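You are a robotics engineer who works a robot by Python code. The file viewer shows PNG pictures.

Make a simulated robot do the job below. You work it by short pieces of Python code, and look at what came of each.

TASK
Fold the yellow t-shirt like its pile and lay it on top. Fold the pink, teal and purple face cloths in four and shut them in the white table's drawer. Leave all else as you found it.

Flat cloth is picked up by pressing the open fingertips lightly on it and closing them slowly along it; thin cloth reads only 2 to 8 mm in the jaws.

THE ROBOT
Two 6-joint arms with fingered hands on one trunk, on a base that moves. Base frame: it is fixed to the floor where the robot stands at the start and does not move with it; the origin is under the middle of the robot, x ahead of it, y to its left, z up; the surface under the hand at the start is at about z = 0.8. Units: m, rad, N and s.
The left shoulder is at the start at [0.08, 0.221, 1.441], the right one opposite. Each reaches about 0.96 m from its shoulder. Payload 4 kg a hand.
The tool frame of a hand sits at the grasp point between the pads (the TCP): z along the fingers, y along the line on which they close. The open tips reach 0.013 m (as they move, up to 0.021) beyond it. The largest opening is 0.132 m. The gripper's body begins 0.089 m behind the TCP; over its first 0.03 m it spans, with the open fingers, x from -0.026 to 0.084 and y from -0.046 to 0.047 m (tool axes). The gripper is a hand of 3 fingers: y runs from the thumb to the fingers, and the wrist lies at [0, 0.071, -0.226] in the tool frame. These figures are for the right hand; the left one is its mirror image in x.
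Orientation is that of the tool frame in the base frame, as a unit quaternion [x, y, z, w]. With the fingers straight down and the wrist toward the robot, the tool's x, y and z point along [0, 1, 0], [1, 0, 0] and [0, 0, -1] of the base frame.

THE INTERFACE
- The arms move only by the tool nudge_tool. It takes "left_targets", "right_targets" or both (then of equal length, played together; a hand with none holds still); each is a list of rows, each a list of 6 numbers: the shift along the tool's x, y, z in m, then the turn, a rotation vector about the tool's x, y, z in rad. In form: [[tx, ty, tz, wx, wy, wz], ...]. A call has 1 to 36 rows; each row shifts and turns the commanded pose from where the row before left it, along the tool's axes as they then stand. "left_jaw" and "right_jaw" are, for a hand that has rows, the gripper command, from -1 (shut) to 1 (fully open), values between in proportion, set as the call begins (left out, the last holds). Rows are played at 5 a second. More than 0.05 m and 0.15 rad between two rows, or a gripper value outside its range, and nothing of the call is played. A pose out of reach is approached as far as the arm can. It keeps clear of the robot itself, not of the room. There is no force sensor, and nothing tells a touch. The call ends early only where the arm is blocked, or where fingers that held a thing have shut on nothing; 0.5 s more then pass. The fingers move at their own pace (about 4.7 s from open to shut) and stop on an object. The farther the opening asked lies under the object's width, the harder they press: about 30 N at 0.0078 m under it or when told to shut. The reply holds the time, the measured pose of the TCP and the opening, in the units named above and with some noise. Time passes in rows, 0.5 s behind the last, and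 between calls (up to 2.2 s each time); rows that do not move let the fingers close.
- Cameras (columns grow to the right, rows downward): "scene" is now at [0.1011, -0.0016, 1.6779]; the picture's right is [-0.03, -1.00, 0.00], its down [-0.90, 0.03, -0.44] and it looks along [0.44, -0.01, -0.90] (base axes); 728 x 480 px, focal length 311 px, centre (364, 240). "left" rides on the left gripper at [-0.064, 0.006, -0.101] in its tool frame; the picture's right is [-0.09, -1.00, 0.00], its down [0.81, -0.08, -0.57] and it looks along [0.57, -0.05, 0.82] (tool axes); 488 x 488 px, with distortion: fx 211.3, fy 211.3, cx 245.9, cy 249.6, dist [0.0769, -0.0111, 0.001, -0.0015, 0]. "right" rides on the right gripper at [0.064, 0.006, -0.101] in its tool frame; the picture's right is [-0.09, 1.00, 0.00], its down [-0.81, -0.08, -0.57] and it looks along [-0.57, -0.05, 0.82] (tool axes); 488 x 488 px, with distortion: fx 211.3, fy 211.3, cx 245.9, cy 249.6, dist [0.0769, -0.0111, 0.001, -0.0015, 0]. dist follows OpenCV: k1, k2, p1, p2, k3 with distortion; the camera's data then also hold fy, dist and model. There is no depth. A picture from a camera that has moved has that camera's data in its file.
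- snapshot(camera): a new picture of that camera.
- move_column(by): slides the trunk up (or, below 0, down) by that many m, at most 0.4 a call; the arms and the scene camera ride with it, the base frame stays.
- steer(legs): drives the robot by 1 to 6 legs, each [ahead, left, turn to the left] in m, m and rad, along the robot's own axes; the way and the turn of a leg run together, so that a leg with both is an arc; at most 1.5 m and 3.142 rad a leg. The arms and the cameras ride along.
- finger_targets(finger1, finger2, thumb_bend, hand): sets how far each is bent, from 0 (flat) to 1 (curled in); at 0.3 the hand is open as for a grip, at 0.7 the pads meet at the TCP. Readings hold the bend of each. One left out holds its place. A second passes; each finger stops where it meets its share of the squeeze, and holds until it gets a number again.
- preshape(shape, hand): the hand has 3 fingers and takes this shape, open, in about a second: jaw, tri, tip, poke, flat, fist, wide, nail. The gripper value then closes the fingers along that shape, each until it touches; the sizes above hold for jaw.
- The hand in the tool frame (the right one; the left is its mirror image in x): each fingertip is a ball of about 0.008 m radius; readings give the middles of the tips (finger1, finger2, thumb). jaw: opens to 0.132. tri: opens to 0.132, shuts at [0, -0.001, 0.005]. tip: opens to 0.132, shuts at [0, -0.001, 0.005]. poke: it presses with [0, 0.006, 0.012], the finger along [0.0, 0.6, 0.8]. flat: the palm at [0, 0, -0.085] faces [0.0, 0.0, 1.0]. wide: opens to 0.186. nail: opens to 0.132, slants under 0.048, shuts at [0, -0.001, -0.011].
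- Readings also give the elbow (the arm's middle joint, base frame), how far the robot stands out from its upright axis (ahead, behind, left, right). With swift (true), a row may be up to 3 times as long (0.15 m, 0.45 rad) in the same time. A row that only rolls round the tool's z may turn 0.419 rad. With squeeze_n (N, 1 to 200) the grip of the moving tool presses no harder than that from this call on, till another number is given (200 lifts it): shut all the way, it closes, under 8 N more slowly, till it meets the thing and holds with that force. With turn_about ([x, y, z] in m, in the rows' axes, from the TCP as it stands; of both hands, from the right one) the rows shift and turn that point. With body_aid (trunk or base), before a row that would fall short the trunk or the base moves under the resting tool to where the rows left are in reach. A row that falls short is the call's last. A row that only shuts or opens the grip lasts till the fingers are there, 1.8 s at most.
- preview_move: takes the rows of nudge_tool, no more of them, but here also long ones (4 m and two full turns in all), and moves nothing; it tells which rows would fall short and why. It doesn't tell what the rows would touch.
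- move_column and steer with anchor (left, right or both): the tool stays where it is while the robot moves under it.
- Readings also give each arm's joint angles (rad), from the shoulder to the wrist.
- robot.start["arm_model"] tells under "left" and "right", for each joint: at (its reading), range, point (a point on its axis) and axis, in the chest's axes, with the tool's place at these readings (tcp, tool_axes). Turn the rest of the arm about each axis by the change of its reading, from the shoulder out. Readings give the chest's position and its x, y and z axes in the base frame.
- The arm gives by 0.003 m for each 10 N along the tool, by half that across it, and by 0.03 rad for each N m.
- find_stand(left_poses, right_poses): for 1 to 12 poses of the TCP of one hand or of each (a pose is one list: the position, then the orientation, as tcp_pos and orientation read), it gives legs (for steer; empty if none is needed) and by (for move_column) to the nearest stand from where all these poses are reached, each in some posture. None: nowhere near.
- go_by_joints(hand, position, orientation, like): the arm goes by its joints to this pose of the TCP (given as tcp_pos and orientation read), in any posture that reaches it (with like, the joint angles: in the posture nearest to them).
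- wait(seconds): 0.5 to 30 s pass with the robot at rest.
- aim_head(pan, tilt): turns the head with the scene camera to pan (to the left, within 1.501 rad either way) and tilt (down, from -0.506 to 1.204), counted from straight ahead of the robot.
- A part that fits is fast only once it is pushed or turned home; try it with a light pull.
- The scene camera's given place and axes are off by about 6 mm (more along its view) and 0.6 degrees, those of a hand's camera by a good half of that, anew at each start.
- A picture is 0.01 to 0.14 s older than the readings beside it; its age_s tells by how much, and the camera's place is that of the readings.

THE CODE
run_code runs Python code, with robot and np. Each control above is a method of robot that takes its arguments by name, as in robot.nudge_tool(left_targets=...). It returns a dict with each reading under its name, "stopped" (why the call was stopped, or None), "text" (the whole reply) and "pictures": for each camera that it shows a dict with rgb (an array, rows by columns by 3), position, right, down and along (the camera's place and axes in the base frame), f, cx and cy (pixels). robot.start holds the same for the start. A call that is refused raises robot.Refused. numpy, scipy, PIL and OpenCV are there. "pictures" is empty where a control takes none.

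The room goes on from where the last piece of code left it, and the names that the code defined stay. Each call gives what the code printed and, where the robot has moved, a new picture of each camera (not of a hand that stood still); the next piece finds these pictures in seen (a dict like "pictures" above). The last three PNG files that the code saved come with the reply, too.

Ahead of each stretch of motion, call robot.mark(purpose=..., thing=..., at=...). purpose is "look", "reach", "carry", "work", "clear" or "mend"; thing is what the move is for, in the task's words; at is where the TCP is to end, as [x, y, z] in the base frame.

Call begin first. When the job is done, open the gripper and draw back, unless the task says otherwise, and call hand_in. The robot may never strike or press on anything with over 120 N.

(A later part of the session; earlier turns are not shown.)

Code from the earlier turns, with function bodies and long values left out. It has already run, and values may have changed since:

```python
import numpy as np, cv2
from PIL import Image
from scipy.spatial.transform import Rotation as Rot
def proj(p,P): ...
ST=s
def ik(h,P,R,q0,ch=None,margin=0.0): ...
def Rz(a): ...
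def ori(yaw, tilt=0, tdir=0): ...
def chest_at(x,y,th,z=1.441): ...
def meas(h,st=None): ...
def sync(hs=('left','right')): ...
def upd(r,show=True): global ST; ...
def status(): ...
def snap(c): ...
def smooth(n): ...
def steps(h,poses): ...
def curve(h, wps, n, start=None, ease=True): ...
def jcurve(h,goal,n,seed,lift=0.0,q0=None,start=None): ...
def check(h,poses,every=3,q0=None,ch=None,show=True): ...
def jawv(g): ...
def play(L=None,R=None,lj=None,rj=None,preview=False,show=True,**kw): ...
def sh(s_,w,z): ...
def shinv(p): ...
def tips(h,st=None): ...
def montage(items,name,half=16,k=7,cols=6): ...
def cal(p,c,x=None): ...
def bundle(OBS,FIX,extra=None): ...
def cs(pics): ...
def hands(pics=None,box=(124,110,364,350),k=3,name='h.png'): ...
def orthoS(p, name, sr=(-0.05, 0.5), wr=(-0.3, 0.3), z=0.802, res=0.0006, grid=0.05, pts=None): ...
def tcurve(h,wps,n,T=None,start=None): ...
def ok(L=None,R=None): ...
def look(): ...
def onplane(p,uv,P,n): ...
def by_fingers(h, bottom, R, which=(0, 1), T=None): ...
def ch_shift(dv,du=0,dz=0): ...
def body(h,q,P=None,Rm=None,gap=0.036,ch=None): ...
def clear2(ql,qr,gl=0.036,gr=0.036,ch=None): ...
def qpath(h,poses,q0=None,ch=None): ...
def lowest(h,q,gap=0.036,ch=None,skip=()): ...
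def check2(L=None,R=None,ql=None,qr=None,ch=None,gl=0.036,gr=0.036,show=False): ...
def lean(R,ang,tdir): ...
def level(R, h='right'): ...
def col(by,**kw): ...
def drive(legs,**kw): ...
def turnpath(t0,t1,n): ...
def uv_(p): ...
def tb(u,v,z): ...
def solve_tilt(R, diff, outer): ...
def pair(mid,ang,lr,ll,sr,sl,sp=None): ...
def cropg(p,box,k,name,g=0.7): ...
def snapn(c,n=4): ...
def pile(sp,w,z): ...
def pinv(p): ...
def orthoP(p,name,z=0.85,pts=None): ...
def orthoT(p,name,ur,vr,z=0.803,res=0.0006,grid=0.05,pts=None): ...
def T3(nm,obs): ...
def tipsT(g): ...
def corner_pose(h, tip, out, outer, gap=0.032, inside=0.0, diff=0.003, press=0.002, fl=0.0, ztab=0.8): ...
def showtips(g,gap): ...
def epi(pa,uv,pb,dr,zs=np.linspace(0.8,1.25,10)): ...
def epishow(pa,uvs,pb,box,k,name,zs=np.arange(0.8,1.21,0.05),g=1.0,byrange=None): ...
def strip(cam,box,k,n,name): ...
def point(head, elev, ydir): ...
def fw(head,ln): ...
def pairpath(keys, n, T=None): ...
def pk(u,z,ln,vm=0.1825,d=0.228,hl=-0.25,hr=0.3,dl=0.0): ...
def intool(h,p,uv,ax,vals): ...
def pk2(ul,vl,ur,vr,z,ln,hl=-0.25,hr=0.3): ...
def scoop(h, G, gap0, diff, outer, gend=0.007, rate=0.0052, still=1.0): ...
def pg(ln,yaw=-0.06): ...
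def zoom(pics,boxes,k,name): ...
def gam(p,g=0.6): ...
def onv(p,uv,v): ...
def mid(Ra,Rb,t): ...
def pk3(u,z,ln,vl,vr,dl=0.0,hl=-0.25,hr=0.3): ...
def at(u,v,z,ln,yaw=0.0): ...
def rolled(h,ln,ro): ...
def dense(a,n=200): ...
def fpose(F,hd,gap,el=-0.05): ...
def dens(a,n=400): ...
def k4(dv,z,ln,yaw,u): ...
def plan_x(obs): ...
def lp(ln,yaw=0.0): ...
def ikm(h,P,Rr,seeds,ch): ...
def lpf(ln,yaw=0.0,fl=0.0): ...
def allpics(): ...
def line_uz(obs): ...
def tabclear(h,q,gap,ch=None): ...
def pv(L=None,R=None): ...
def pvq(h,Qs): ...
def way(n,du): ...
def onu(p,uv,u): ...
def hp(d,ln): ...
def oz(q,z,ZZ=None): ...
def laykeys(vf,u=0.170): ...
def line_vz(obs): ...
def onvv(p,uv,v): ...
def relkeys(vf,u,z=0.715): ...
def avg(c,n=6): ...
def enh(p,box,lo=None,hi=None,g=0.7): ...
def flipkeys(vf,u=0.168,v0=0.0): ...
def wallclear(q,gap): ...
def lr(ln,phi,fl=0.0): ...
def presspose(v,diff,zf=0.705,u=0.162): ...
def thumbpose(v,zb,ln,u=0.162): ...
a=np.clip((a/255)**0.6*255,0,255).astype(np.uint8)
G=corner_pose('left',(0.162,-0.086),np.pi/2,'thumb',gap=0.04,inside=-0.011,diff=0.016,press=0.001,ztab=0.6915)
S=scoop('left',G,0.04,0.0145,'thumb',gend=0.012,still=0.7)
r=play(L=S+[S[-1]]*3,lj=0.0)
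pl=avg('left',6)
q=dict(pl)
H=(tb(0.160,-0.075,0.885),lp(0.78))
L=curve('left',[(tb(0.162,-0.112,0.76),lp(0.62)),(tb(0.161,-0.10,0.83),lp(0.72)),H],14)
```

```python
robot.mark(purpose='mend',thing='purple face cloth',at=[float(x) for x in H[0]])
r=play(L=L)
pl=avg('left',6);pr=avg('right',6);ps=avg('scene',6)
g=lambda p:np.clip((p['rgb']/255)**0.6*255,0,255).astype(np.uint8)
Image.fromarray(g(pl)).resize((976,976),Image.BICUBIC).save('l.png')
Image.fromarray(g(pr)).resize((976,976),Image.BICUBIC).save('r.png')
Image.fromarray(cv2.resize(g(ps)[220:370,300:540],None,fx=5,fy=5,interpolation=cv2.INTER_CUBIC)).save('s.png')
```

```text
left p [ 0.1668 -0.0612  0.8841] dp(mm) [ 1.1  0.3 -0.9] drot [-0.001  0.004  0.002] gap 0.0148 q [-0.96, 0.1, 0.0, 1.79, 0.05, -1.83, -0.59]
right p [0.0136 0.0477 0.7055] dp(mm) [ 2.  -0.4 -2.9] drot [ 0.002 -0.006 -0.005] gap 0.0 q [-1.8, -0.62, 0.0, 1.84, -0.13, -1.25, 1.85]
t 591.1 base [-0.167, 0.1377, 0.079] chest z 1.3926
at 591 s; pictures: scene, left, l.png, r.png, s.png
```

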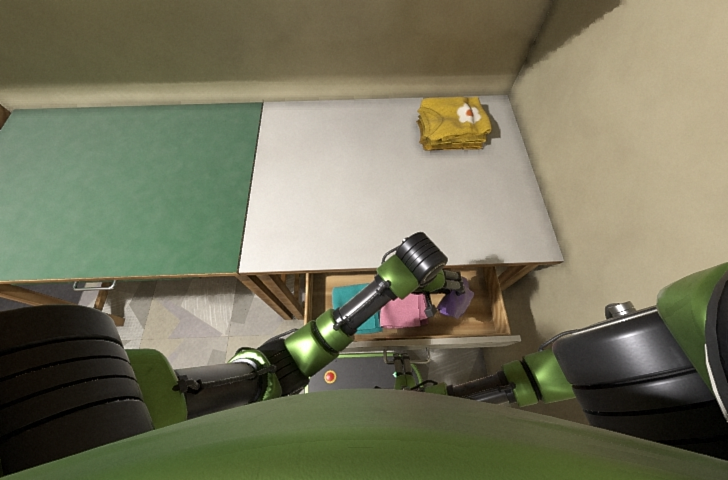

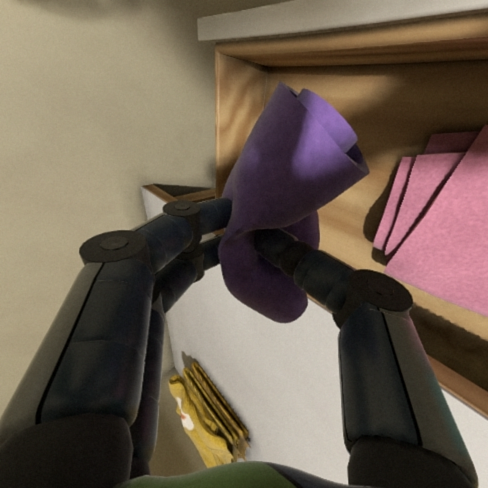

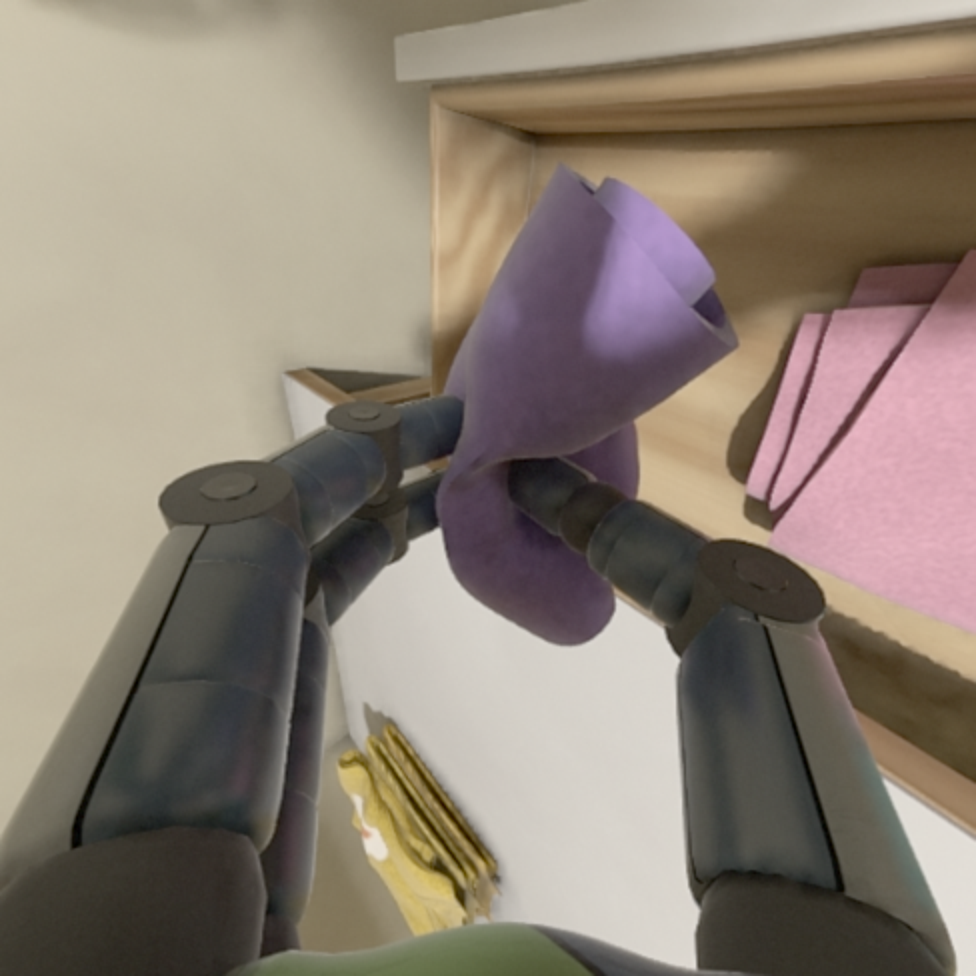

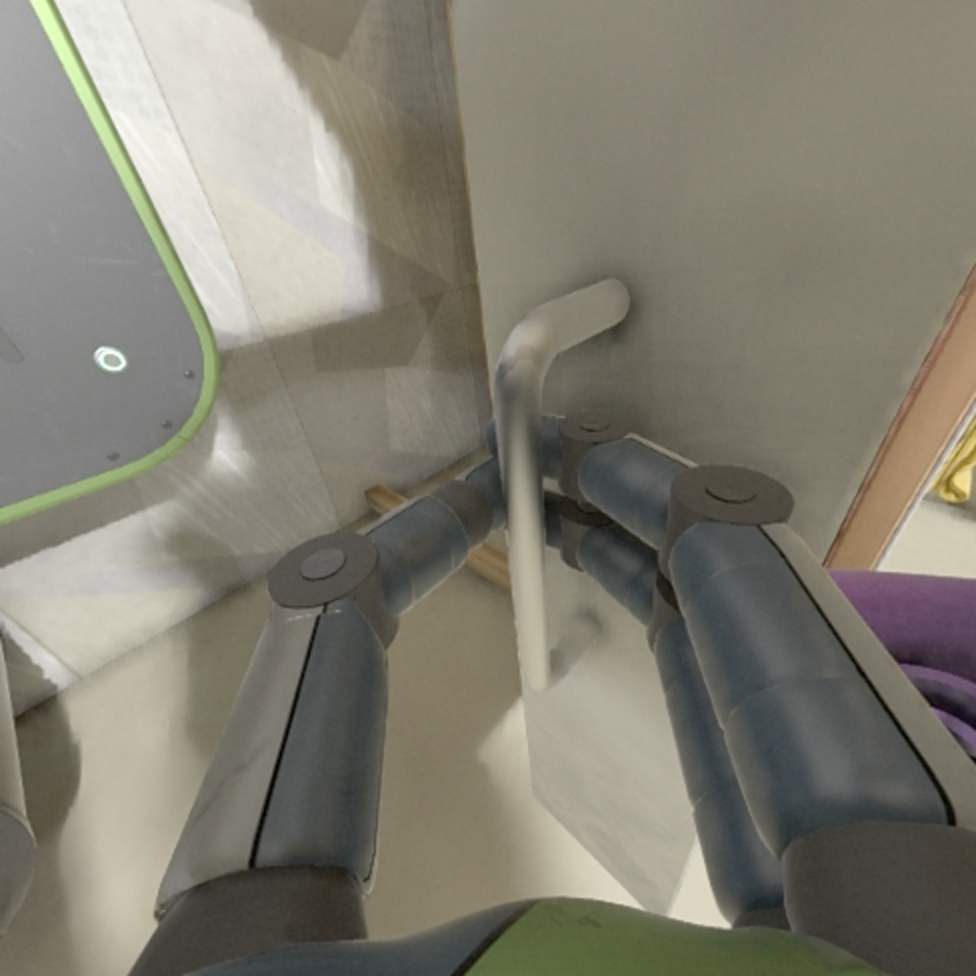

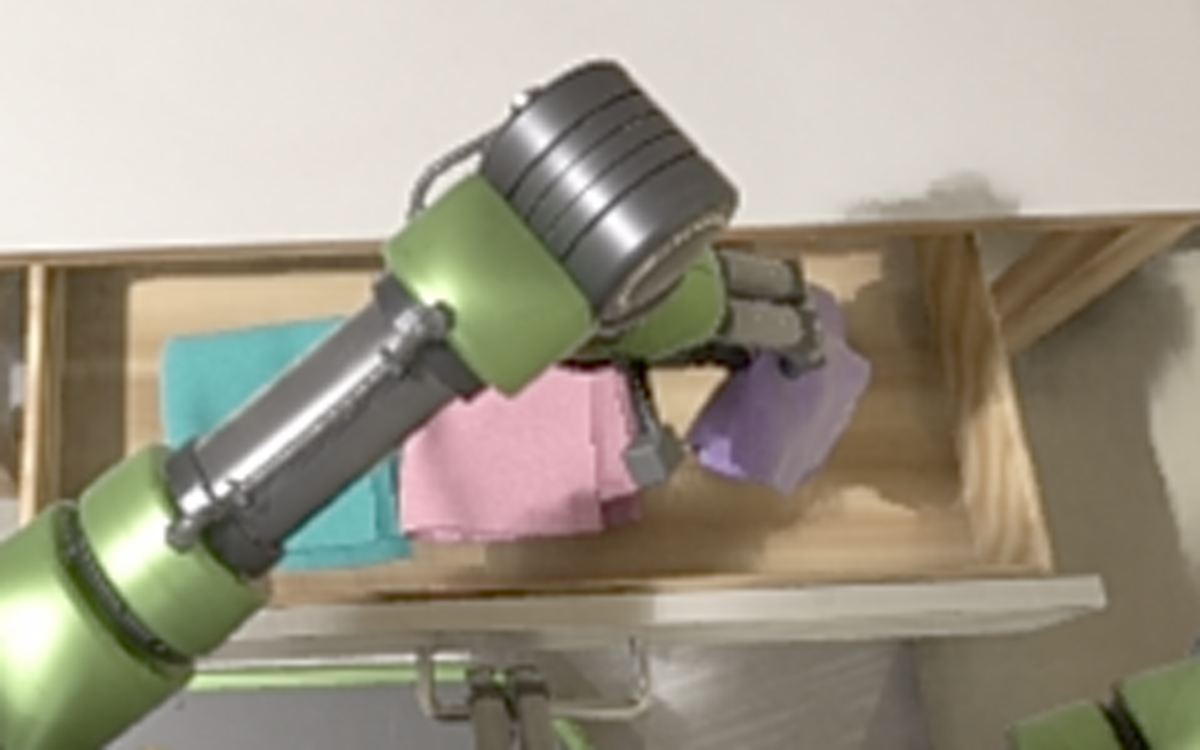

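```python
pr=avg('right',10);pl=avg('left',10);ps=avg('scene',10)
a=g(pr)[260:400,390:488];b=g(pl)[70:335,200:390]
A=cv2.resize(a,None,fx=7,fy=7,interpolation=cv2.INTER_CUBIC);Image.fromarray(A).save('r.png')
Image.fromarray(cv2.resize(b,None,fx=4,fy=4,interpolation=cv2.INTER_CUBIC)).save('l.png')
Image.fromarray(cv2.resize(g(ps)[265:330,425:490],None,fx=14,fy=14,interpolation=cv2.INTER_CUBIC)).save('s.png')
print(uv_(pr['position']),uv_(pl['position']),uv_(ps['position']))
for z in (0.76,0.78,0.80,0.82):
    print(z,[np.round(proj(pr,tb(u,v,z)),0).tolist() for u,v in ((0.1,-0.1),(0.16,-0.1),(0.22,-0.1),(0.1,0.0),(0.16,0.0),(0.22,0.0),(0.16,0.05))])
```

```text
[-0.054  0.11   0.774] [ 0.101 -0.011  0.96 ] [-0.06   0.147  1.634]
0.76 [[[362.0, 343.0]], [[382.0, 306.0]], [[398.0, 277.0]], [[390.0, 265.0]], [[413.0, 230.0]], [[429.0, 205.0]], [[438.0, 170.0]]]
0.78 [[[386.0, 357.0]], [[404.0, 315.0]], [[417.0, 284.0]], [[426.0, 277.0]], [[444.0, 236.0]], [[456.0, 209.0]], [[479.0, 173.0]]]
0.8 [[[414.0, 373.0]], [[428.0, 326.0]], [[439.0, 292.0]], [[471.0, 291.0]], [[481.0, 244.0]], [[488.0, 213.0]], [[527.0, 176.0]]]
0.82 [[[446.0, 392.0]], [[456.0, 338.0]], [[464.0, 300.0]], [[525.0, 309.0]], [[525.0, 254.0]], [[525.0, 218.0]], [[586.0, 180.0]]]
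at 591 s; pictures: r.png, l.png, s.png
```

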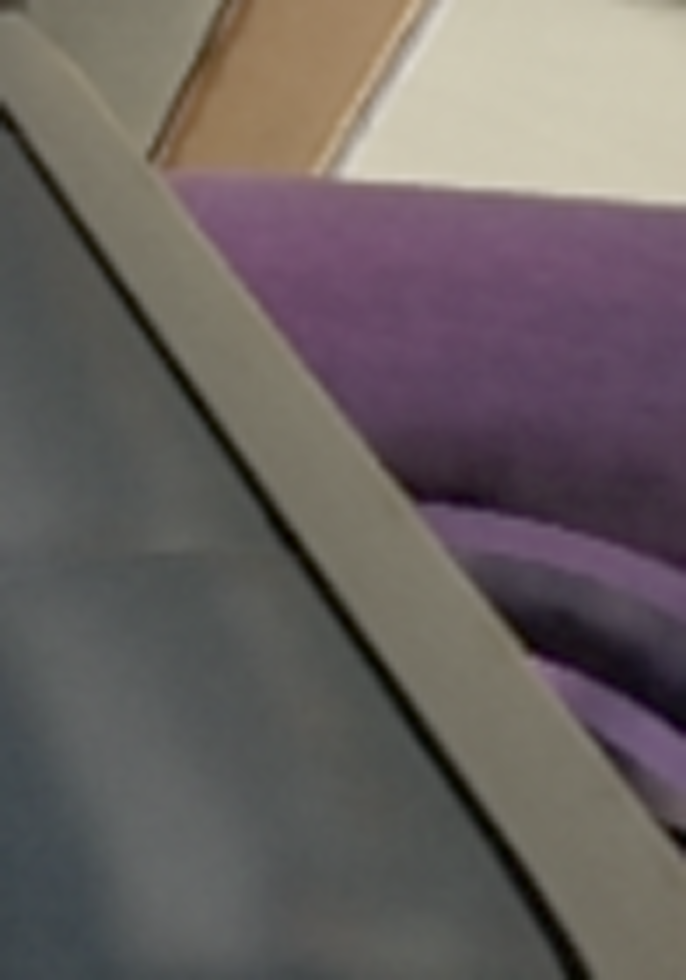

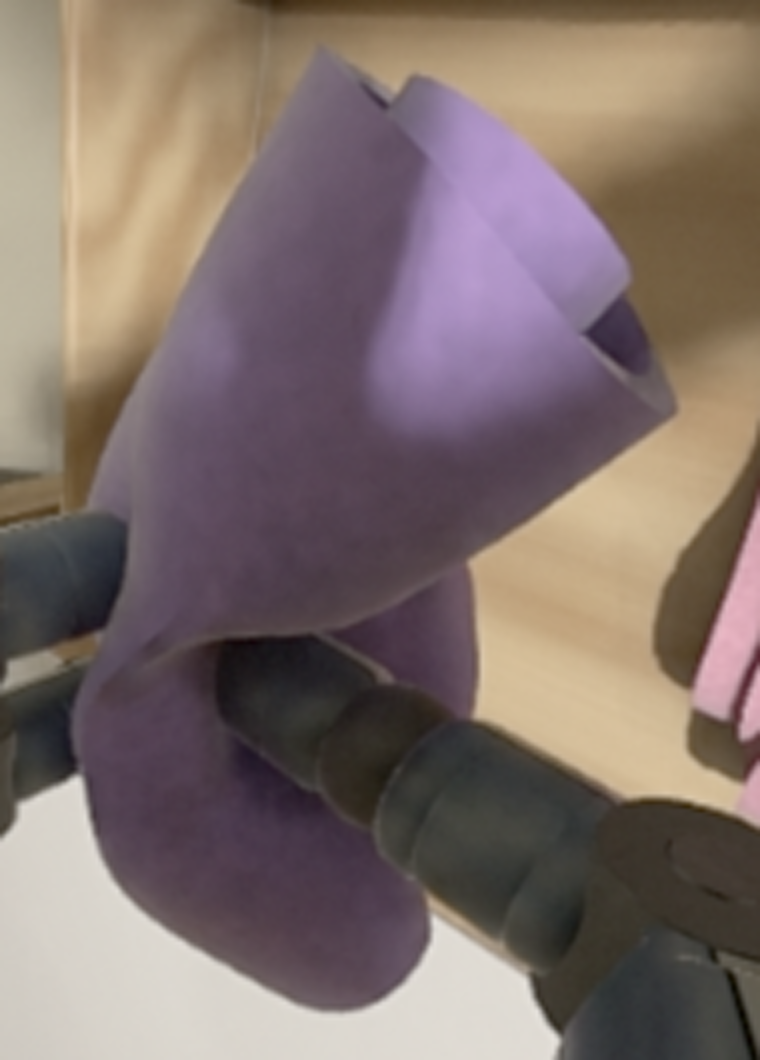

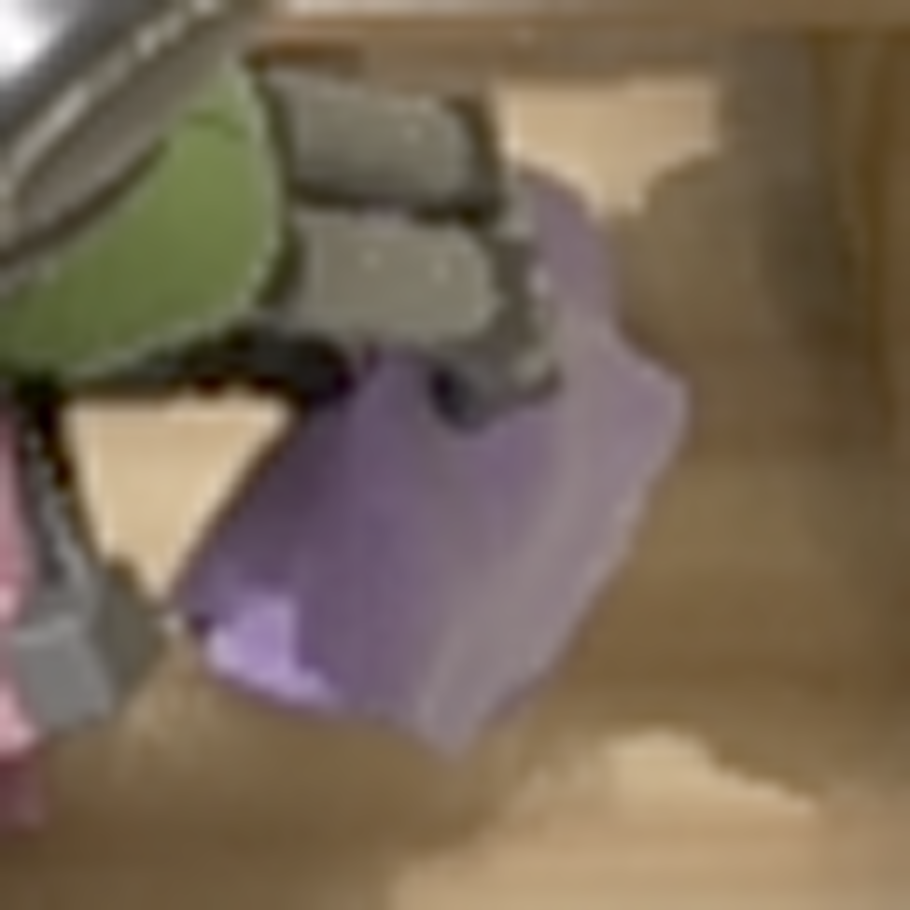

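```python
def pk(v,z,ln,yaw,u): return (tb(u,v,z),lp(ln,yaw))
K=[pk(0.005,0.872,0.78,0.26,0.160),pk(0.028,0.846,0.76,0.28,0.160)]
K2=[pk(0.075,0.820,0.70,0.24,0.162),pk(0.128,0.801,0.63,0.16,0.165),pk(0.178,0.772,0.53,0.07,0.168),pk(0.220,0.738,0.42,0.0,0.170)]
L=curve('left',K,9)
Lb=curve('left',K2,18,start=K[-1])
check2(L=L+Lb,gl=0.015,gr=0.0)
Q,E=qpath('left',L+Lb,np.array(ST['left_joint angles'],float),None)
print([wallclear(q,0.015) for q in Q[[8,14,18,22,24,26]]], wallclear(Q[-1],0.04))
print([tabclear('left',q,0.015) for q in Q[[4,8,14,18,22,26]]])
pv(L=L+Lb)
```

```text
left err 0.0mm@0 dq 0.06 margin 0.18(j5) low (0.719, 'tip') umax 0.228 vmin -0.093 top 0.00 end [-0.47, -0.28, 0.0, 1.81, -0.25, -1.66, -1.11]
clearance (0.108, 'cam', 'wrist') @ 6
[(0.09, 'front', 'finger'), (0.077, 'front', 'finger'), (0.078, 'front', 'finger'), (0.041, 'left', 'finger'), (0.018, 'left', 'finger'), (0.011, 'left', 'finger')] (0.005, 'left', 'finger')
[(0.107, 'tip'), (0.088, 'tip'), (0.073, 'tip'), (0.068, 'tip'), (0.064, 'finger'), (0.062, 'palm')]
['every row is in reach']
at 591 s; pictures: scene
```

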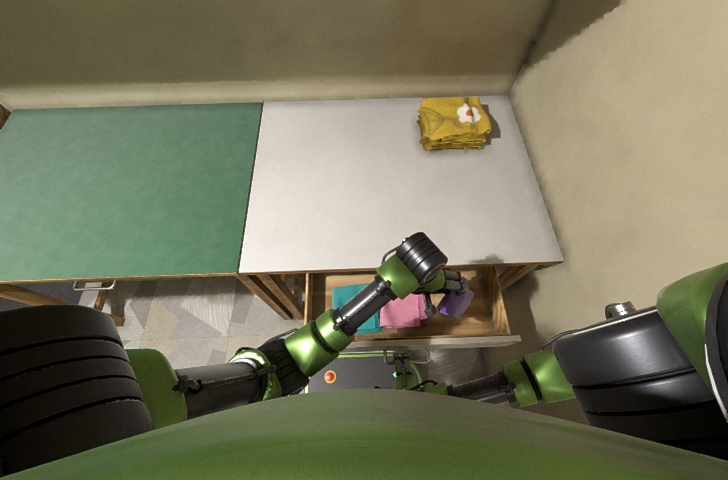

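```python
K=[pk(-0.005,0.874,0.78,0.24,0.160),pk(0.024,0.852,0.76,0.28,0.160)]
L=curve('left',K,10)
robot.mark(purpose='mend',thing='purple face cloth',at=[float(x) for x in tb(0.170,0.213,0.738)])
r=play(L=L)
def views(box=(320,250,470,350),k=8):
    global pl,pr,ps
    pl=avg('left',6);pr=avg('right',6);ps=avg('scene',6)
    Image.fromarray(g(pl)).resize((976,976),Image.BICUBIC).save('l.png')
    Image.fromarray(cv2.resize(g(pr)[120:400,340:488],None,fx=4,fy=4,interpolation=cv2.INTER_CUBIC)).save('r.png')
    Image.fromarray(cv2.resize(g(ps)[box[1]:box[3],box[0]:box[2]],None,fx=k,fy=k,interpolation=cv2.INTER_CUBIC)).save('s.png')
views()
```

```text
left p [0.1586 0.0371 0.8516] dp(mm) [ 1.1 -0.1 -0.4] drot [-0.004 -0.002 -0.003] gap 0.0144 q [-0.88, -0.16, 0.0, 1.98, 0.03, -1.76, -0.41]
right p [0.0136 0.0478 0.7055] dp(mm) [ 2.  -0.3 -2.9] drot [ 0.002 -0.006 -0.005] gap 0.0 q [-1.8, -0.62, 0.0, 1.84, -0.13, -1.25, 1.85]
t 593.7 base [-0.167, 0.1377, 0.079] chest z 1.3927
at 595 s; pictures: scene, left, l.png, r.png, s.png
```

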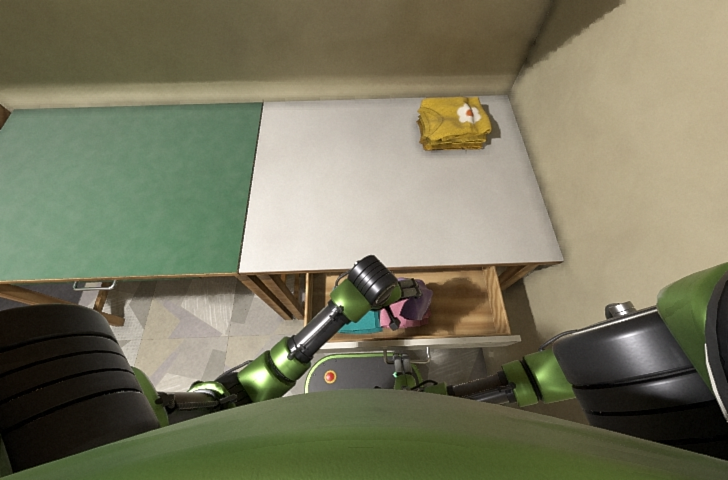

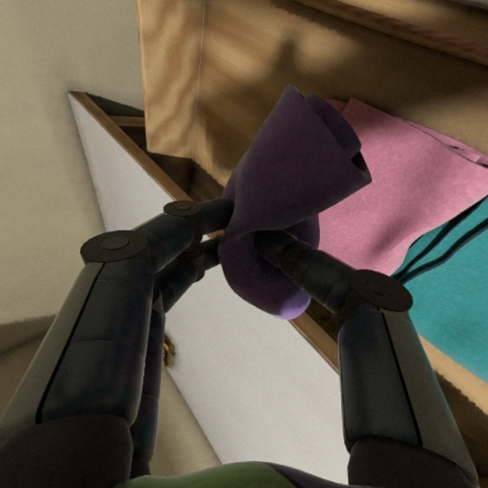

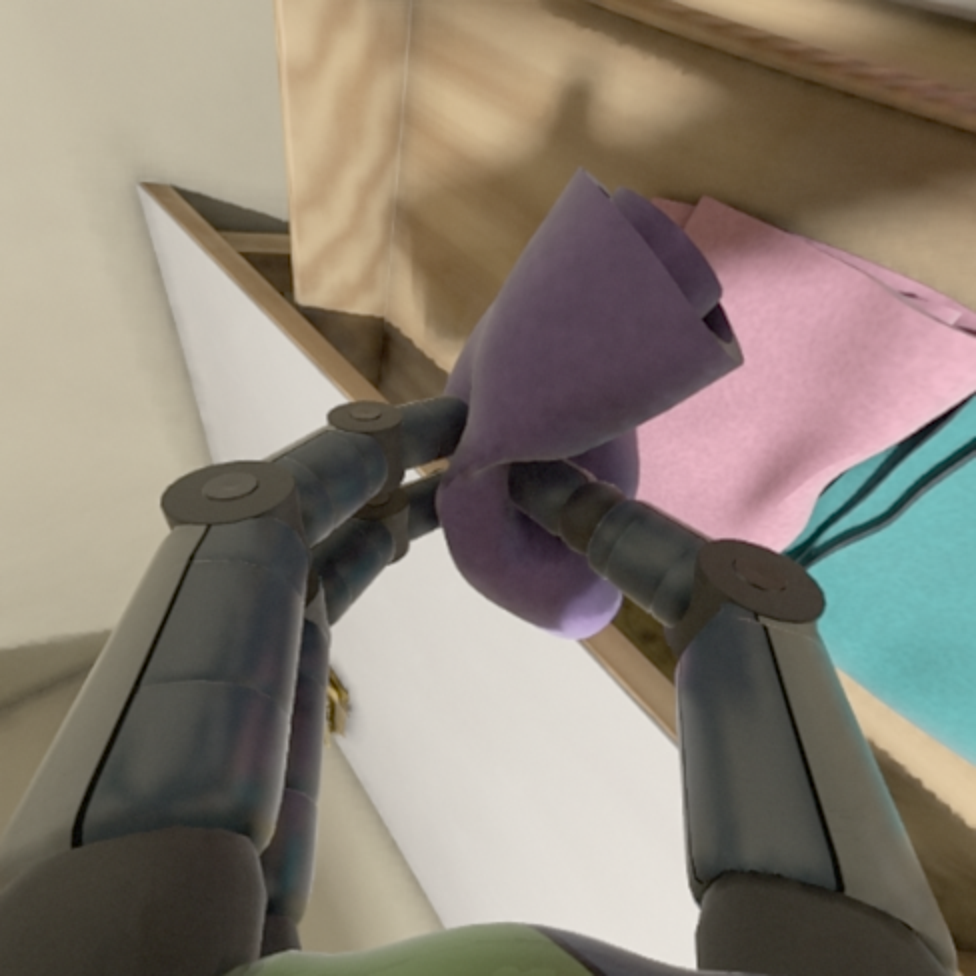

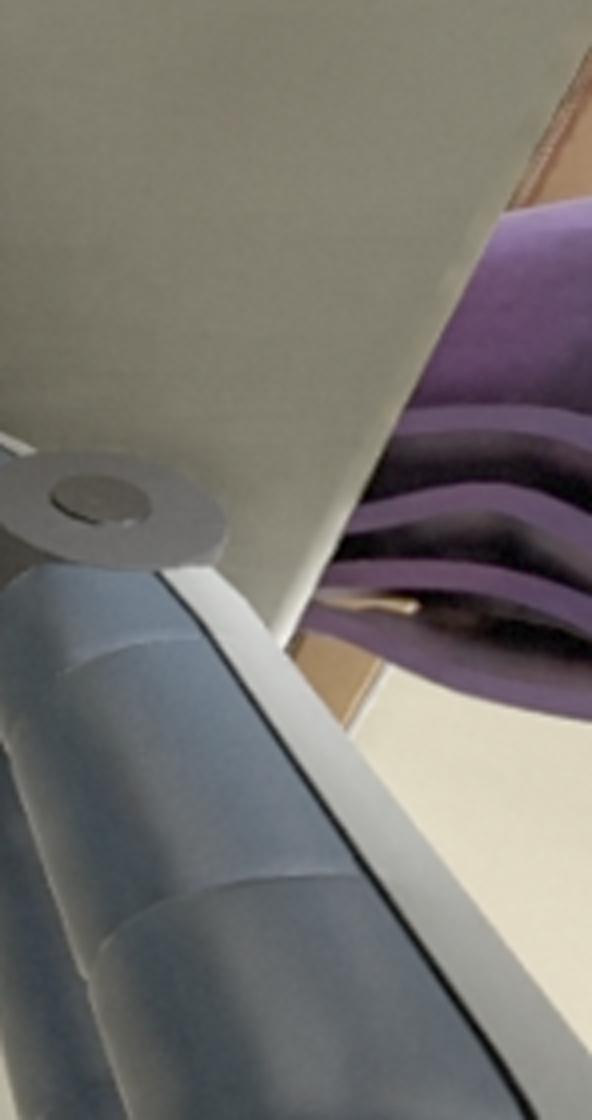

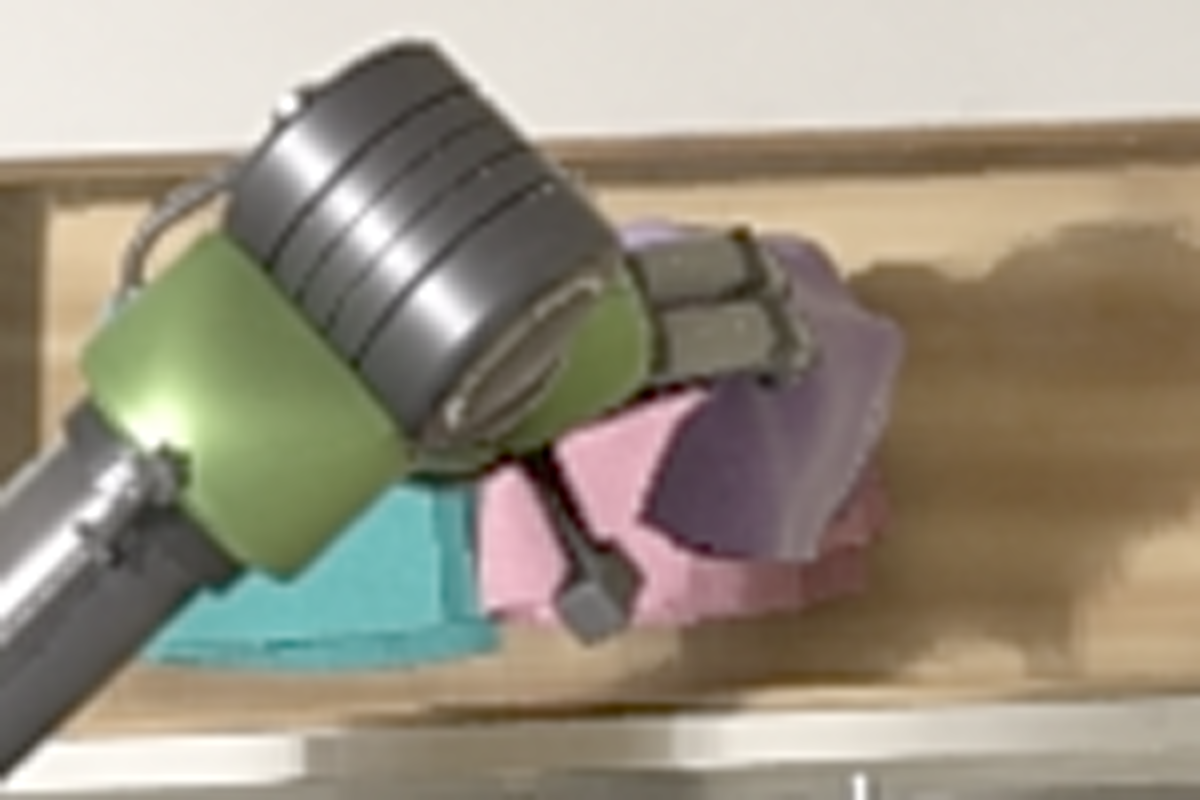

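```python
K2=[pk(0.040,0.834,0.73,0.28,0.160),pk(0.078,0.819,0.69,0.24,0.162),pk(0.128,0.801,0.62,0.16,0.165)]
L=curve('left',K2,13)
r=play(L=L)
views(box=(300,250,450,350))
```

```text
left p [0.1545 0.1409 0.8   ] dp(mm) [ 0.7 -0.3 -1. ] drot [-0.003  0.002  0.   ] gap 0.014 q [-0.65, -0.26, 0.0, 1.96, -0.05, -1.75, -0.77]
right p [0.0135 0.0478 0.7055] dp(mm) [ 1.9 -0.3 -2.9] drot [ 0.002 -0.006 -0.005] gap 0.0 q [-1.8, -0.62, 0.0, 1.84, -0.13, -1.25, 1.85]
t 598.3 base [-0.167, 0.1377, 0.079] chest z 1.3927
at 598 s; pictures: scene, left, l.png, r.png, s.png
```

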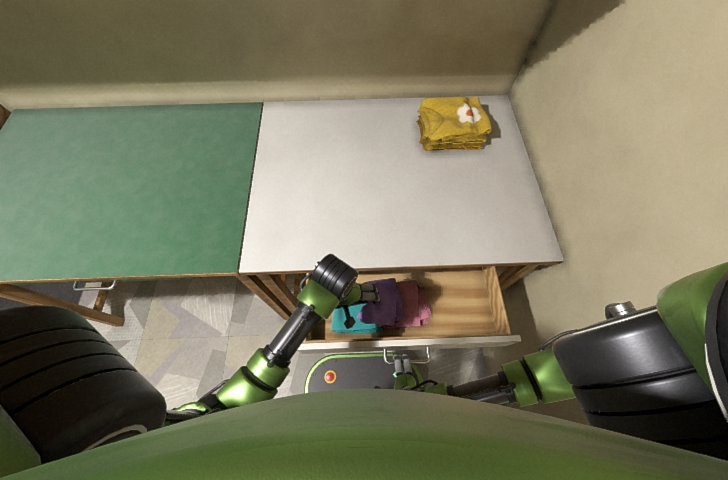

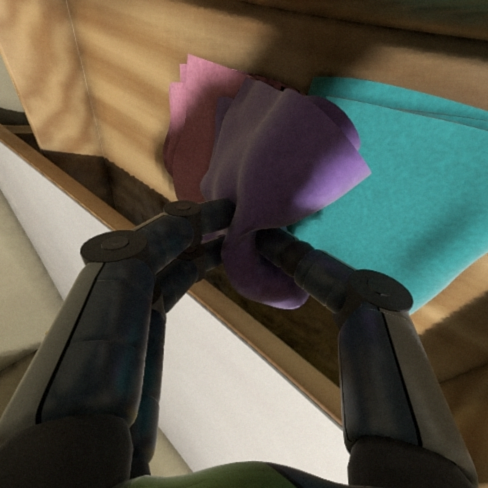

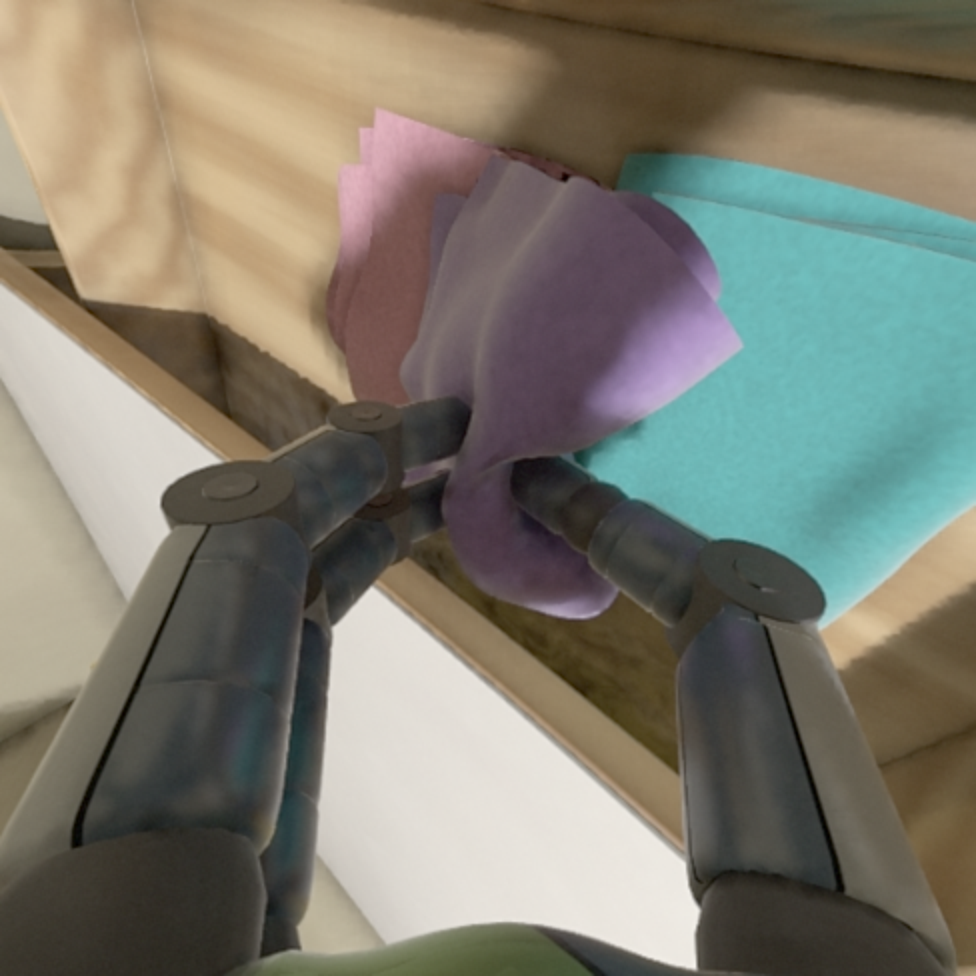

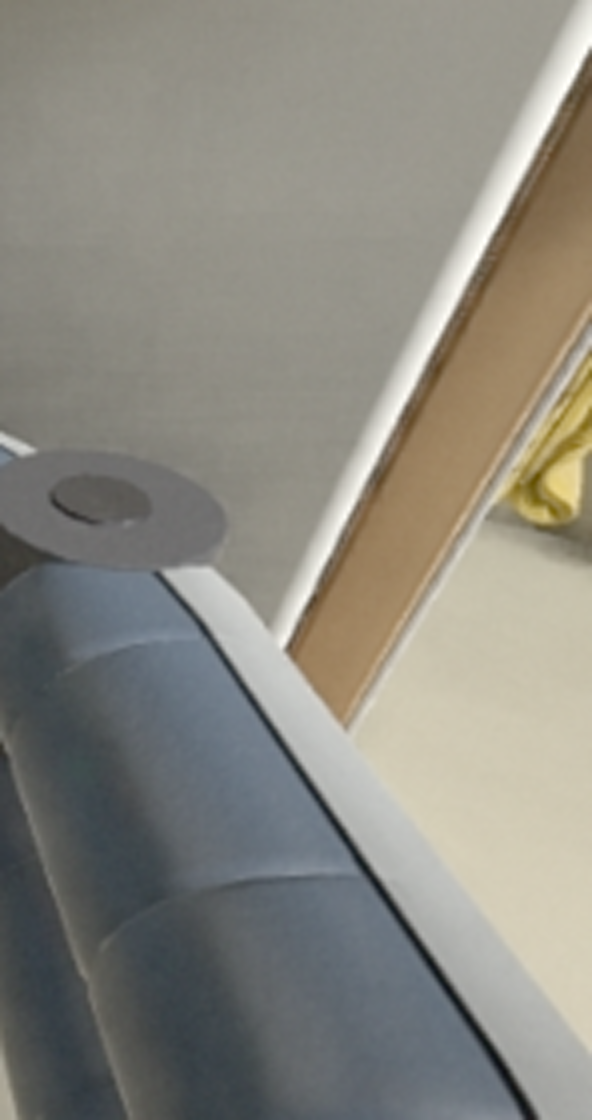

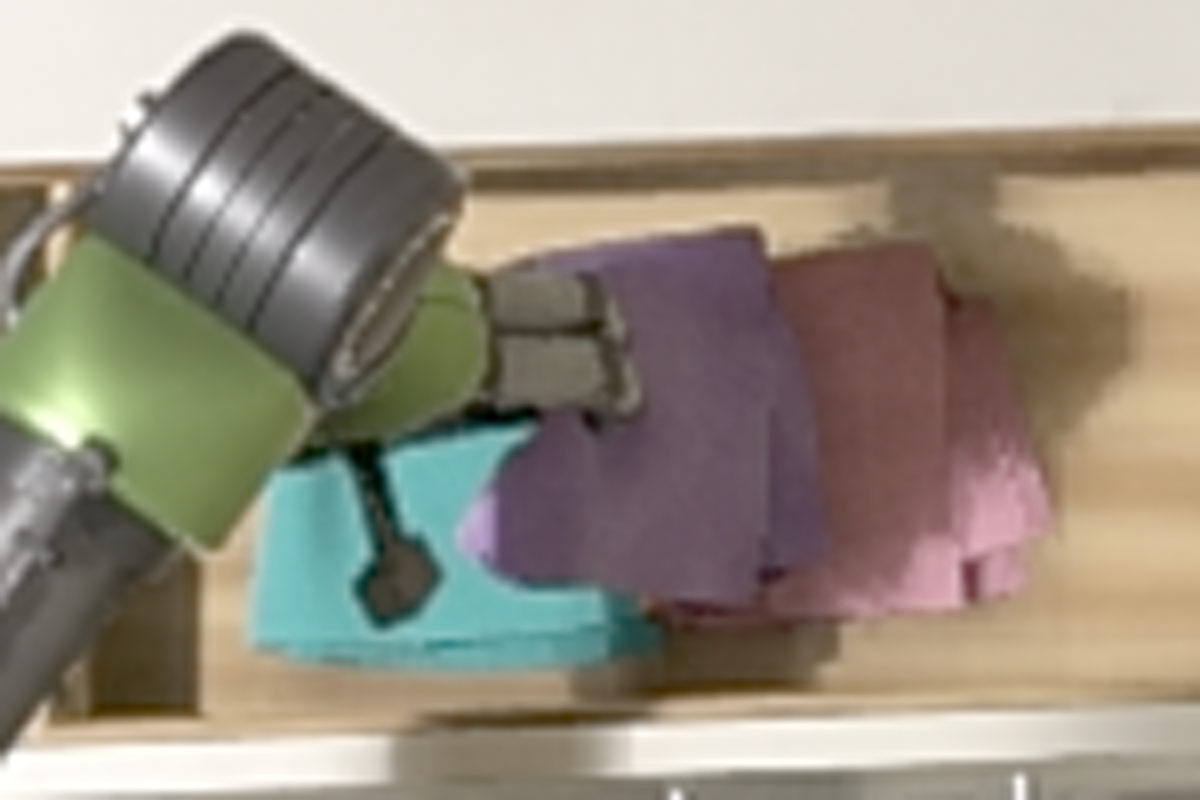

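```python
pl=avg('left',16);ps=avg('scene',16)
gg=lambda p,e=0.5,k=1.0:np.clip((p['rgb']/255)**e*255*k,0,255).astype(np.uint8)
Image.fromarray(cv2.resize(gg(pl,0.6,1.35)[55:200,190:380],None,fx=7,fy=7,interpolation=cv2.INTER_CUBIC)).save('l.png')
Image.fromarray(cv2.resize(gg(ps,0.7,1.5)[272:335,350:420],None,fx=16,fy=16,interpolation=cv2.INTER_CUBIC)).save('s.png')
```

```text
at 598 s; pictures: l.png, s.png
```

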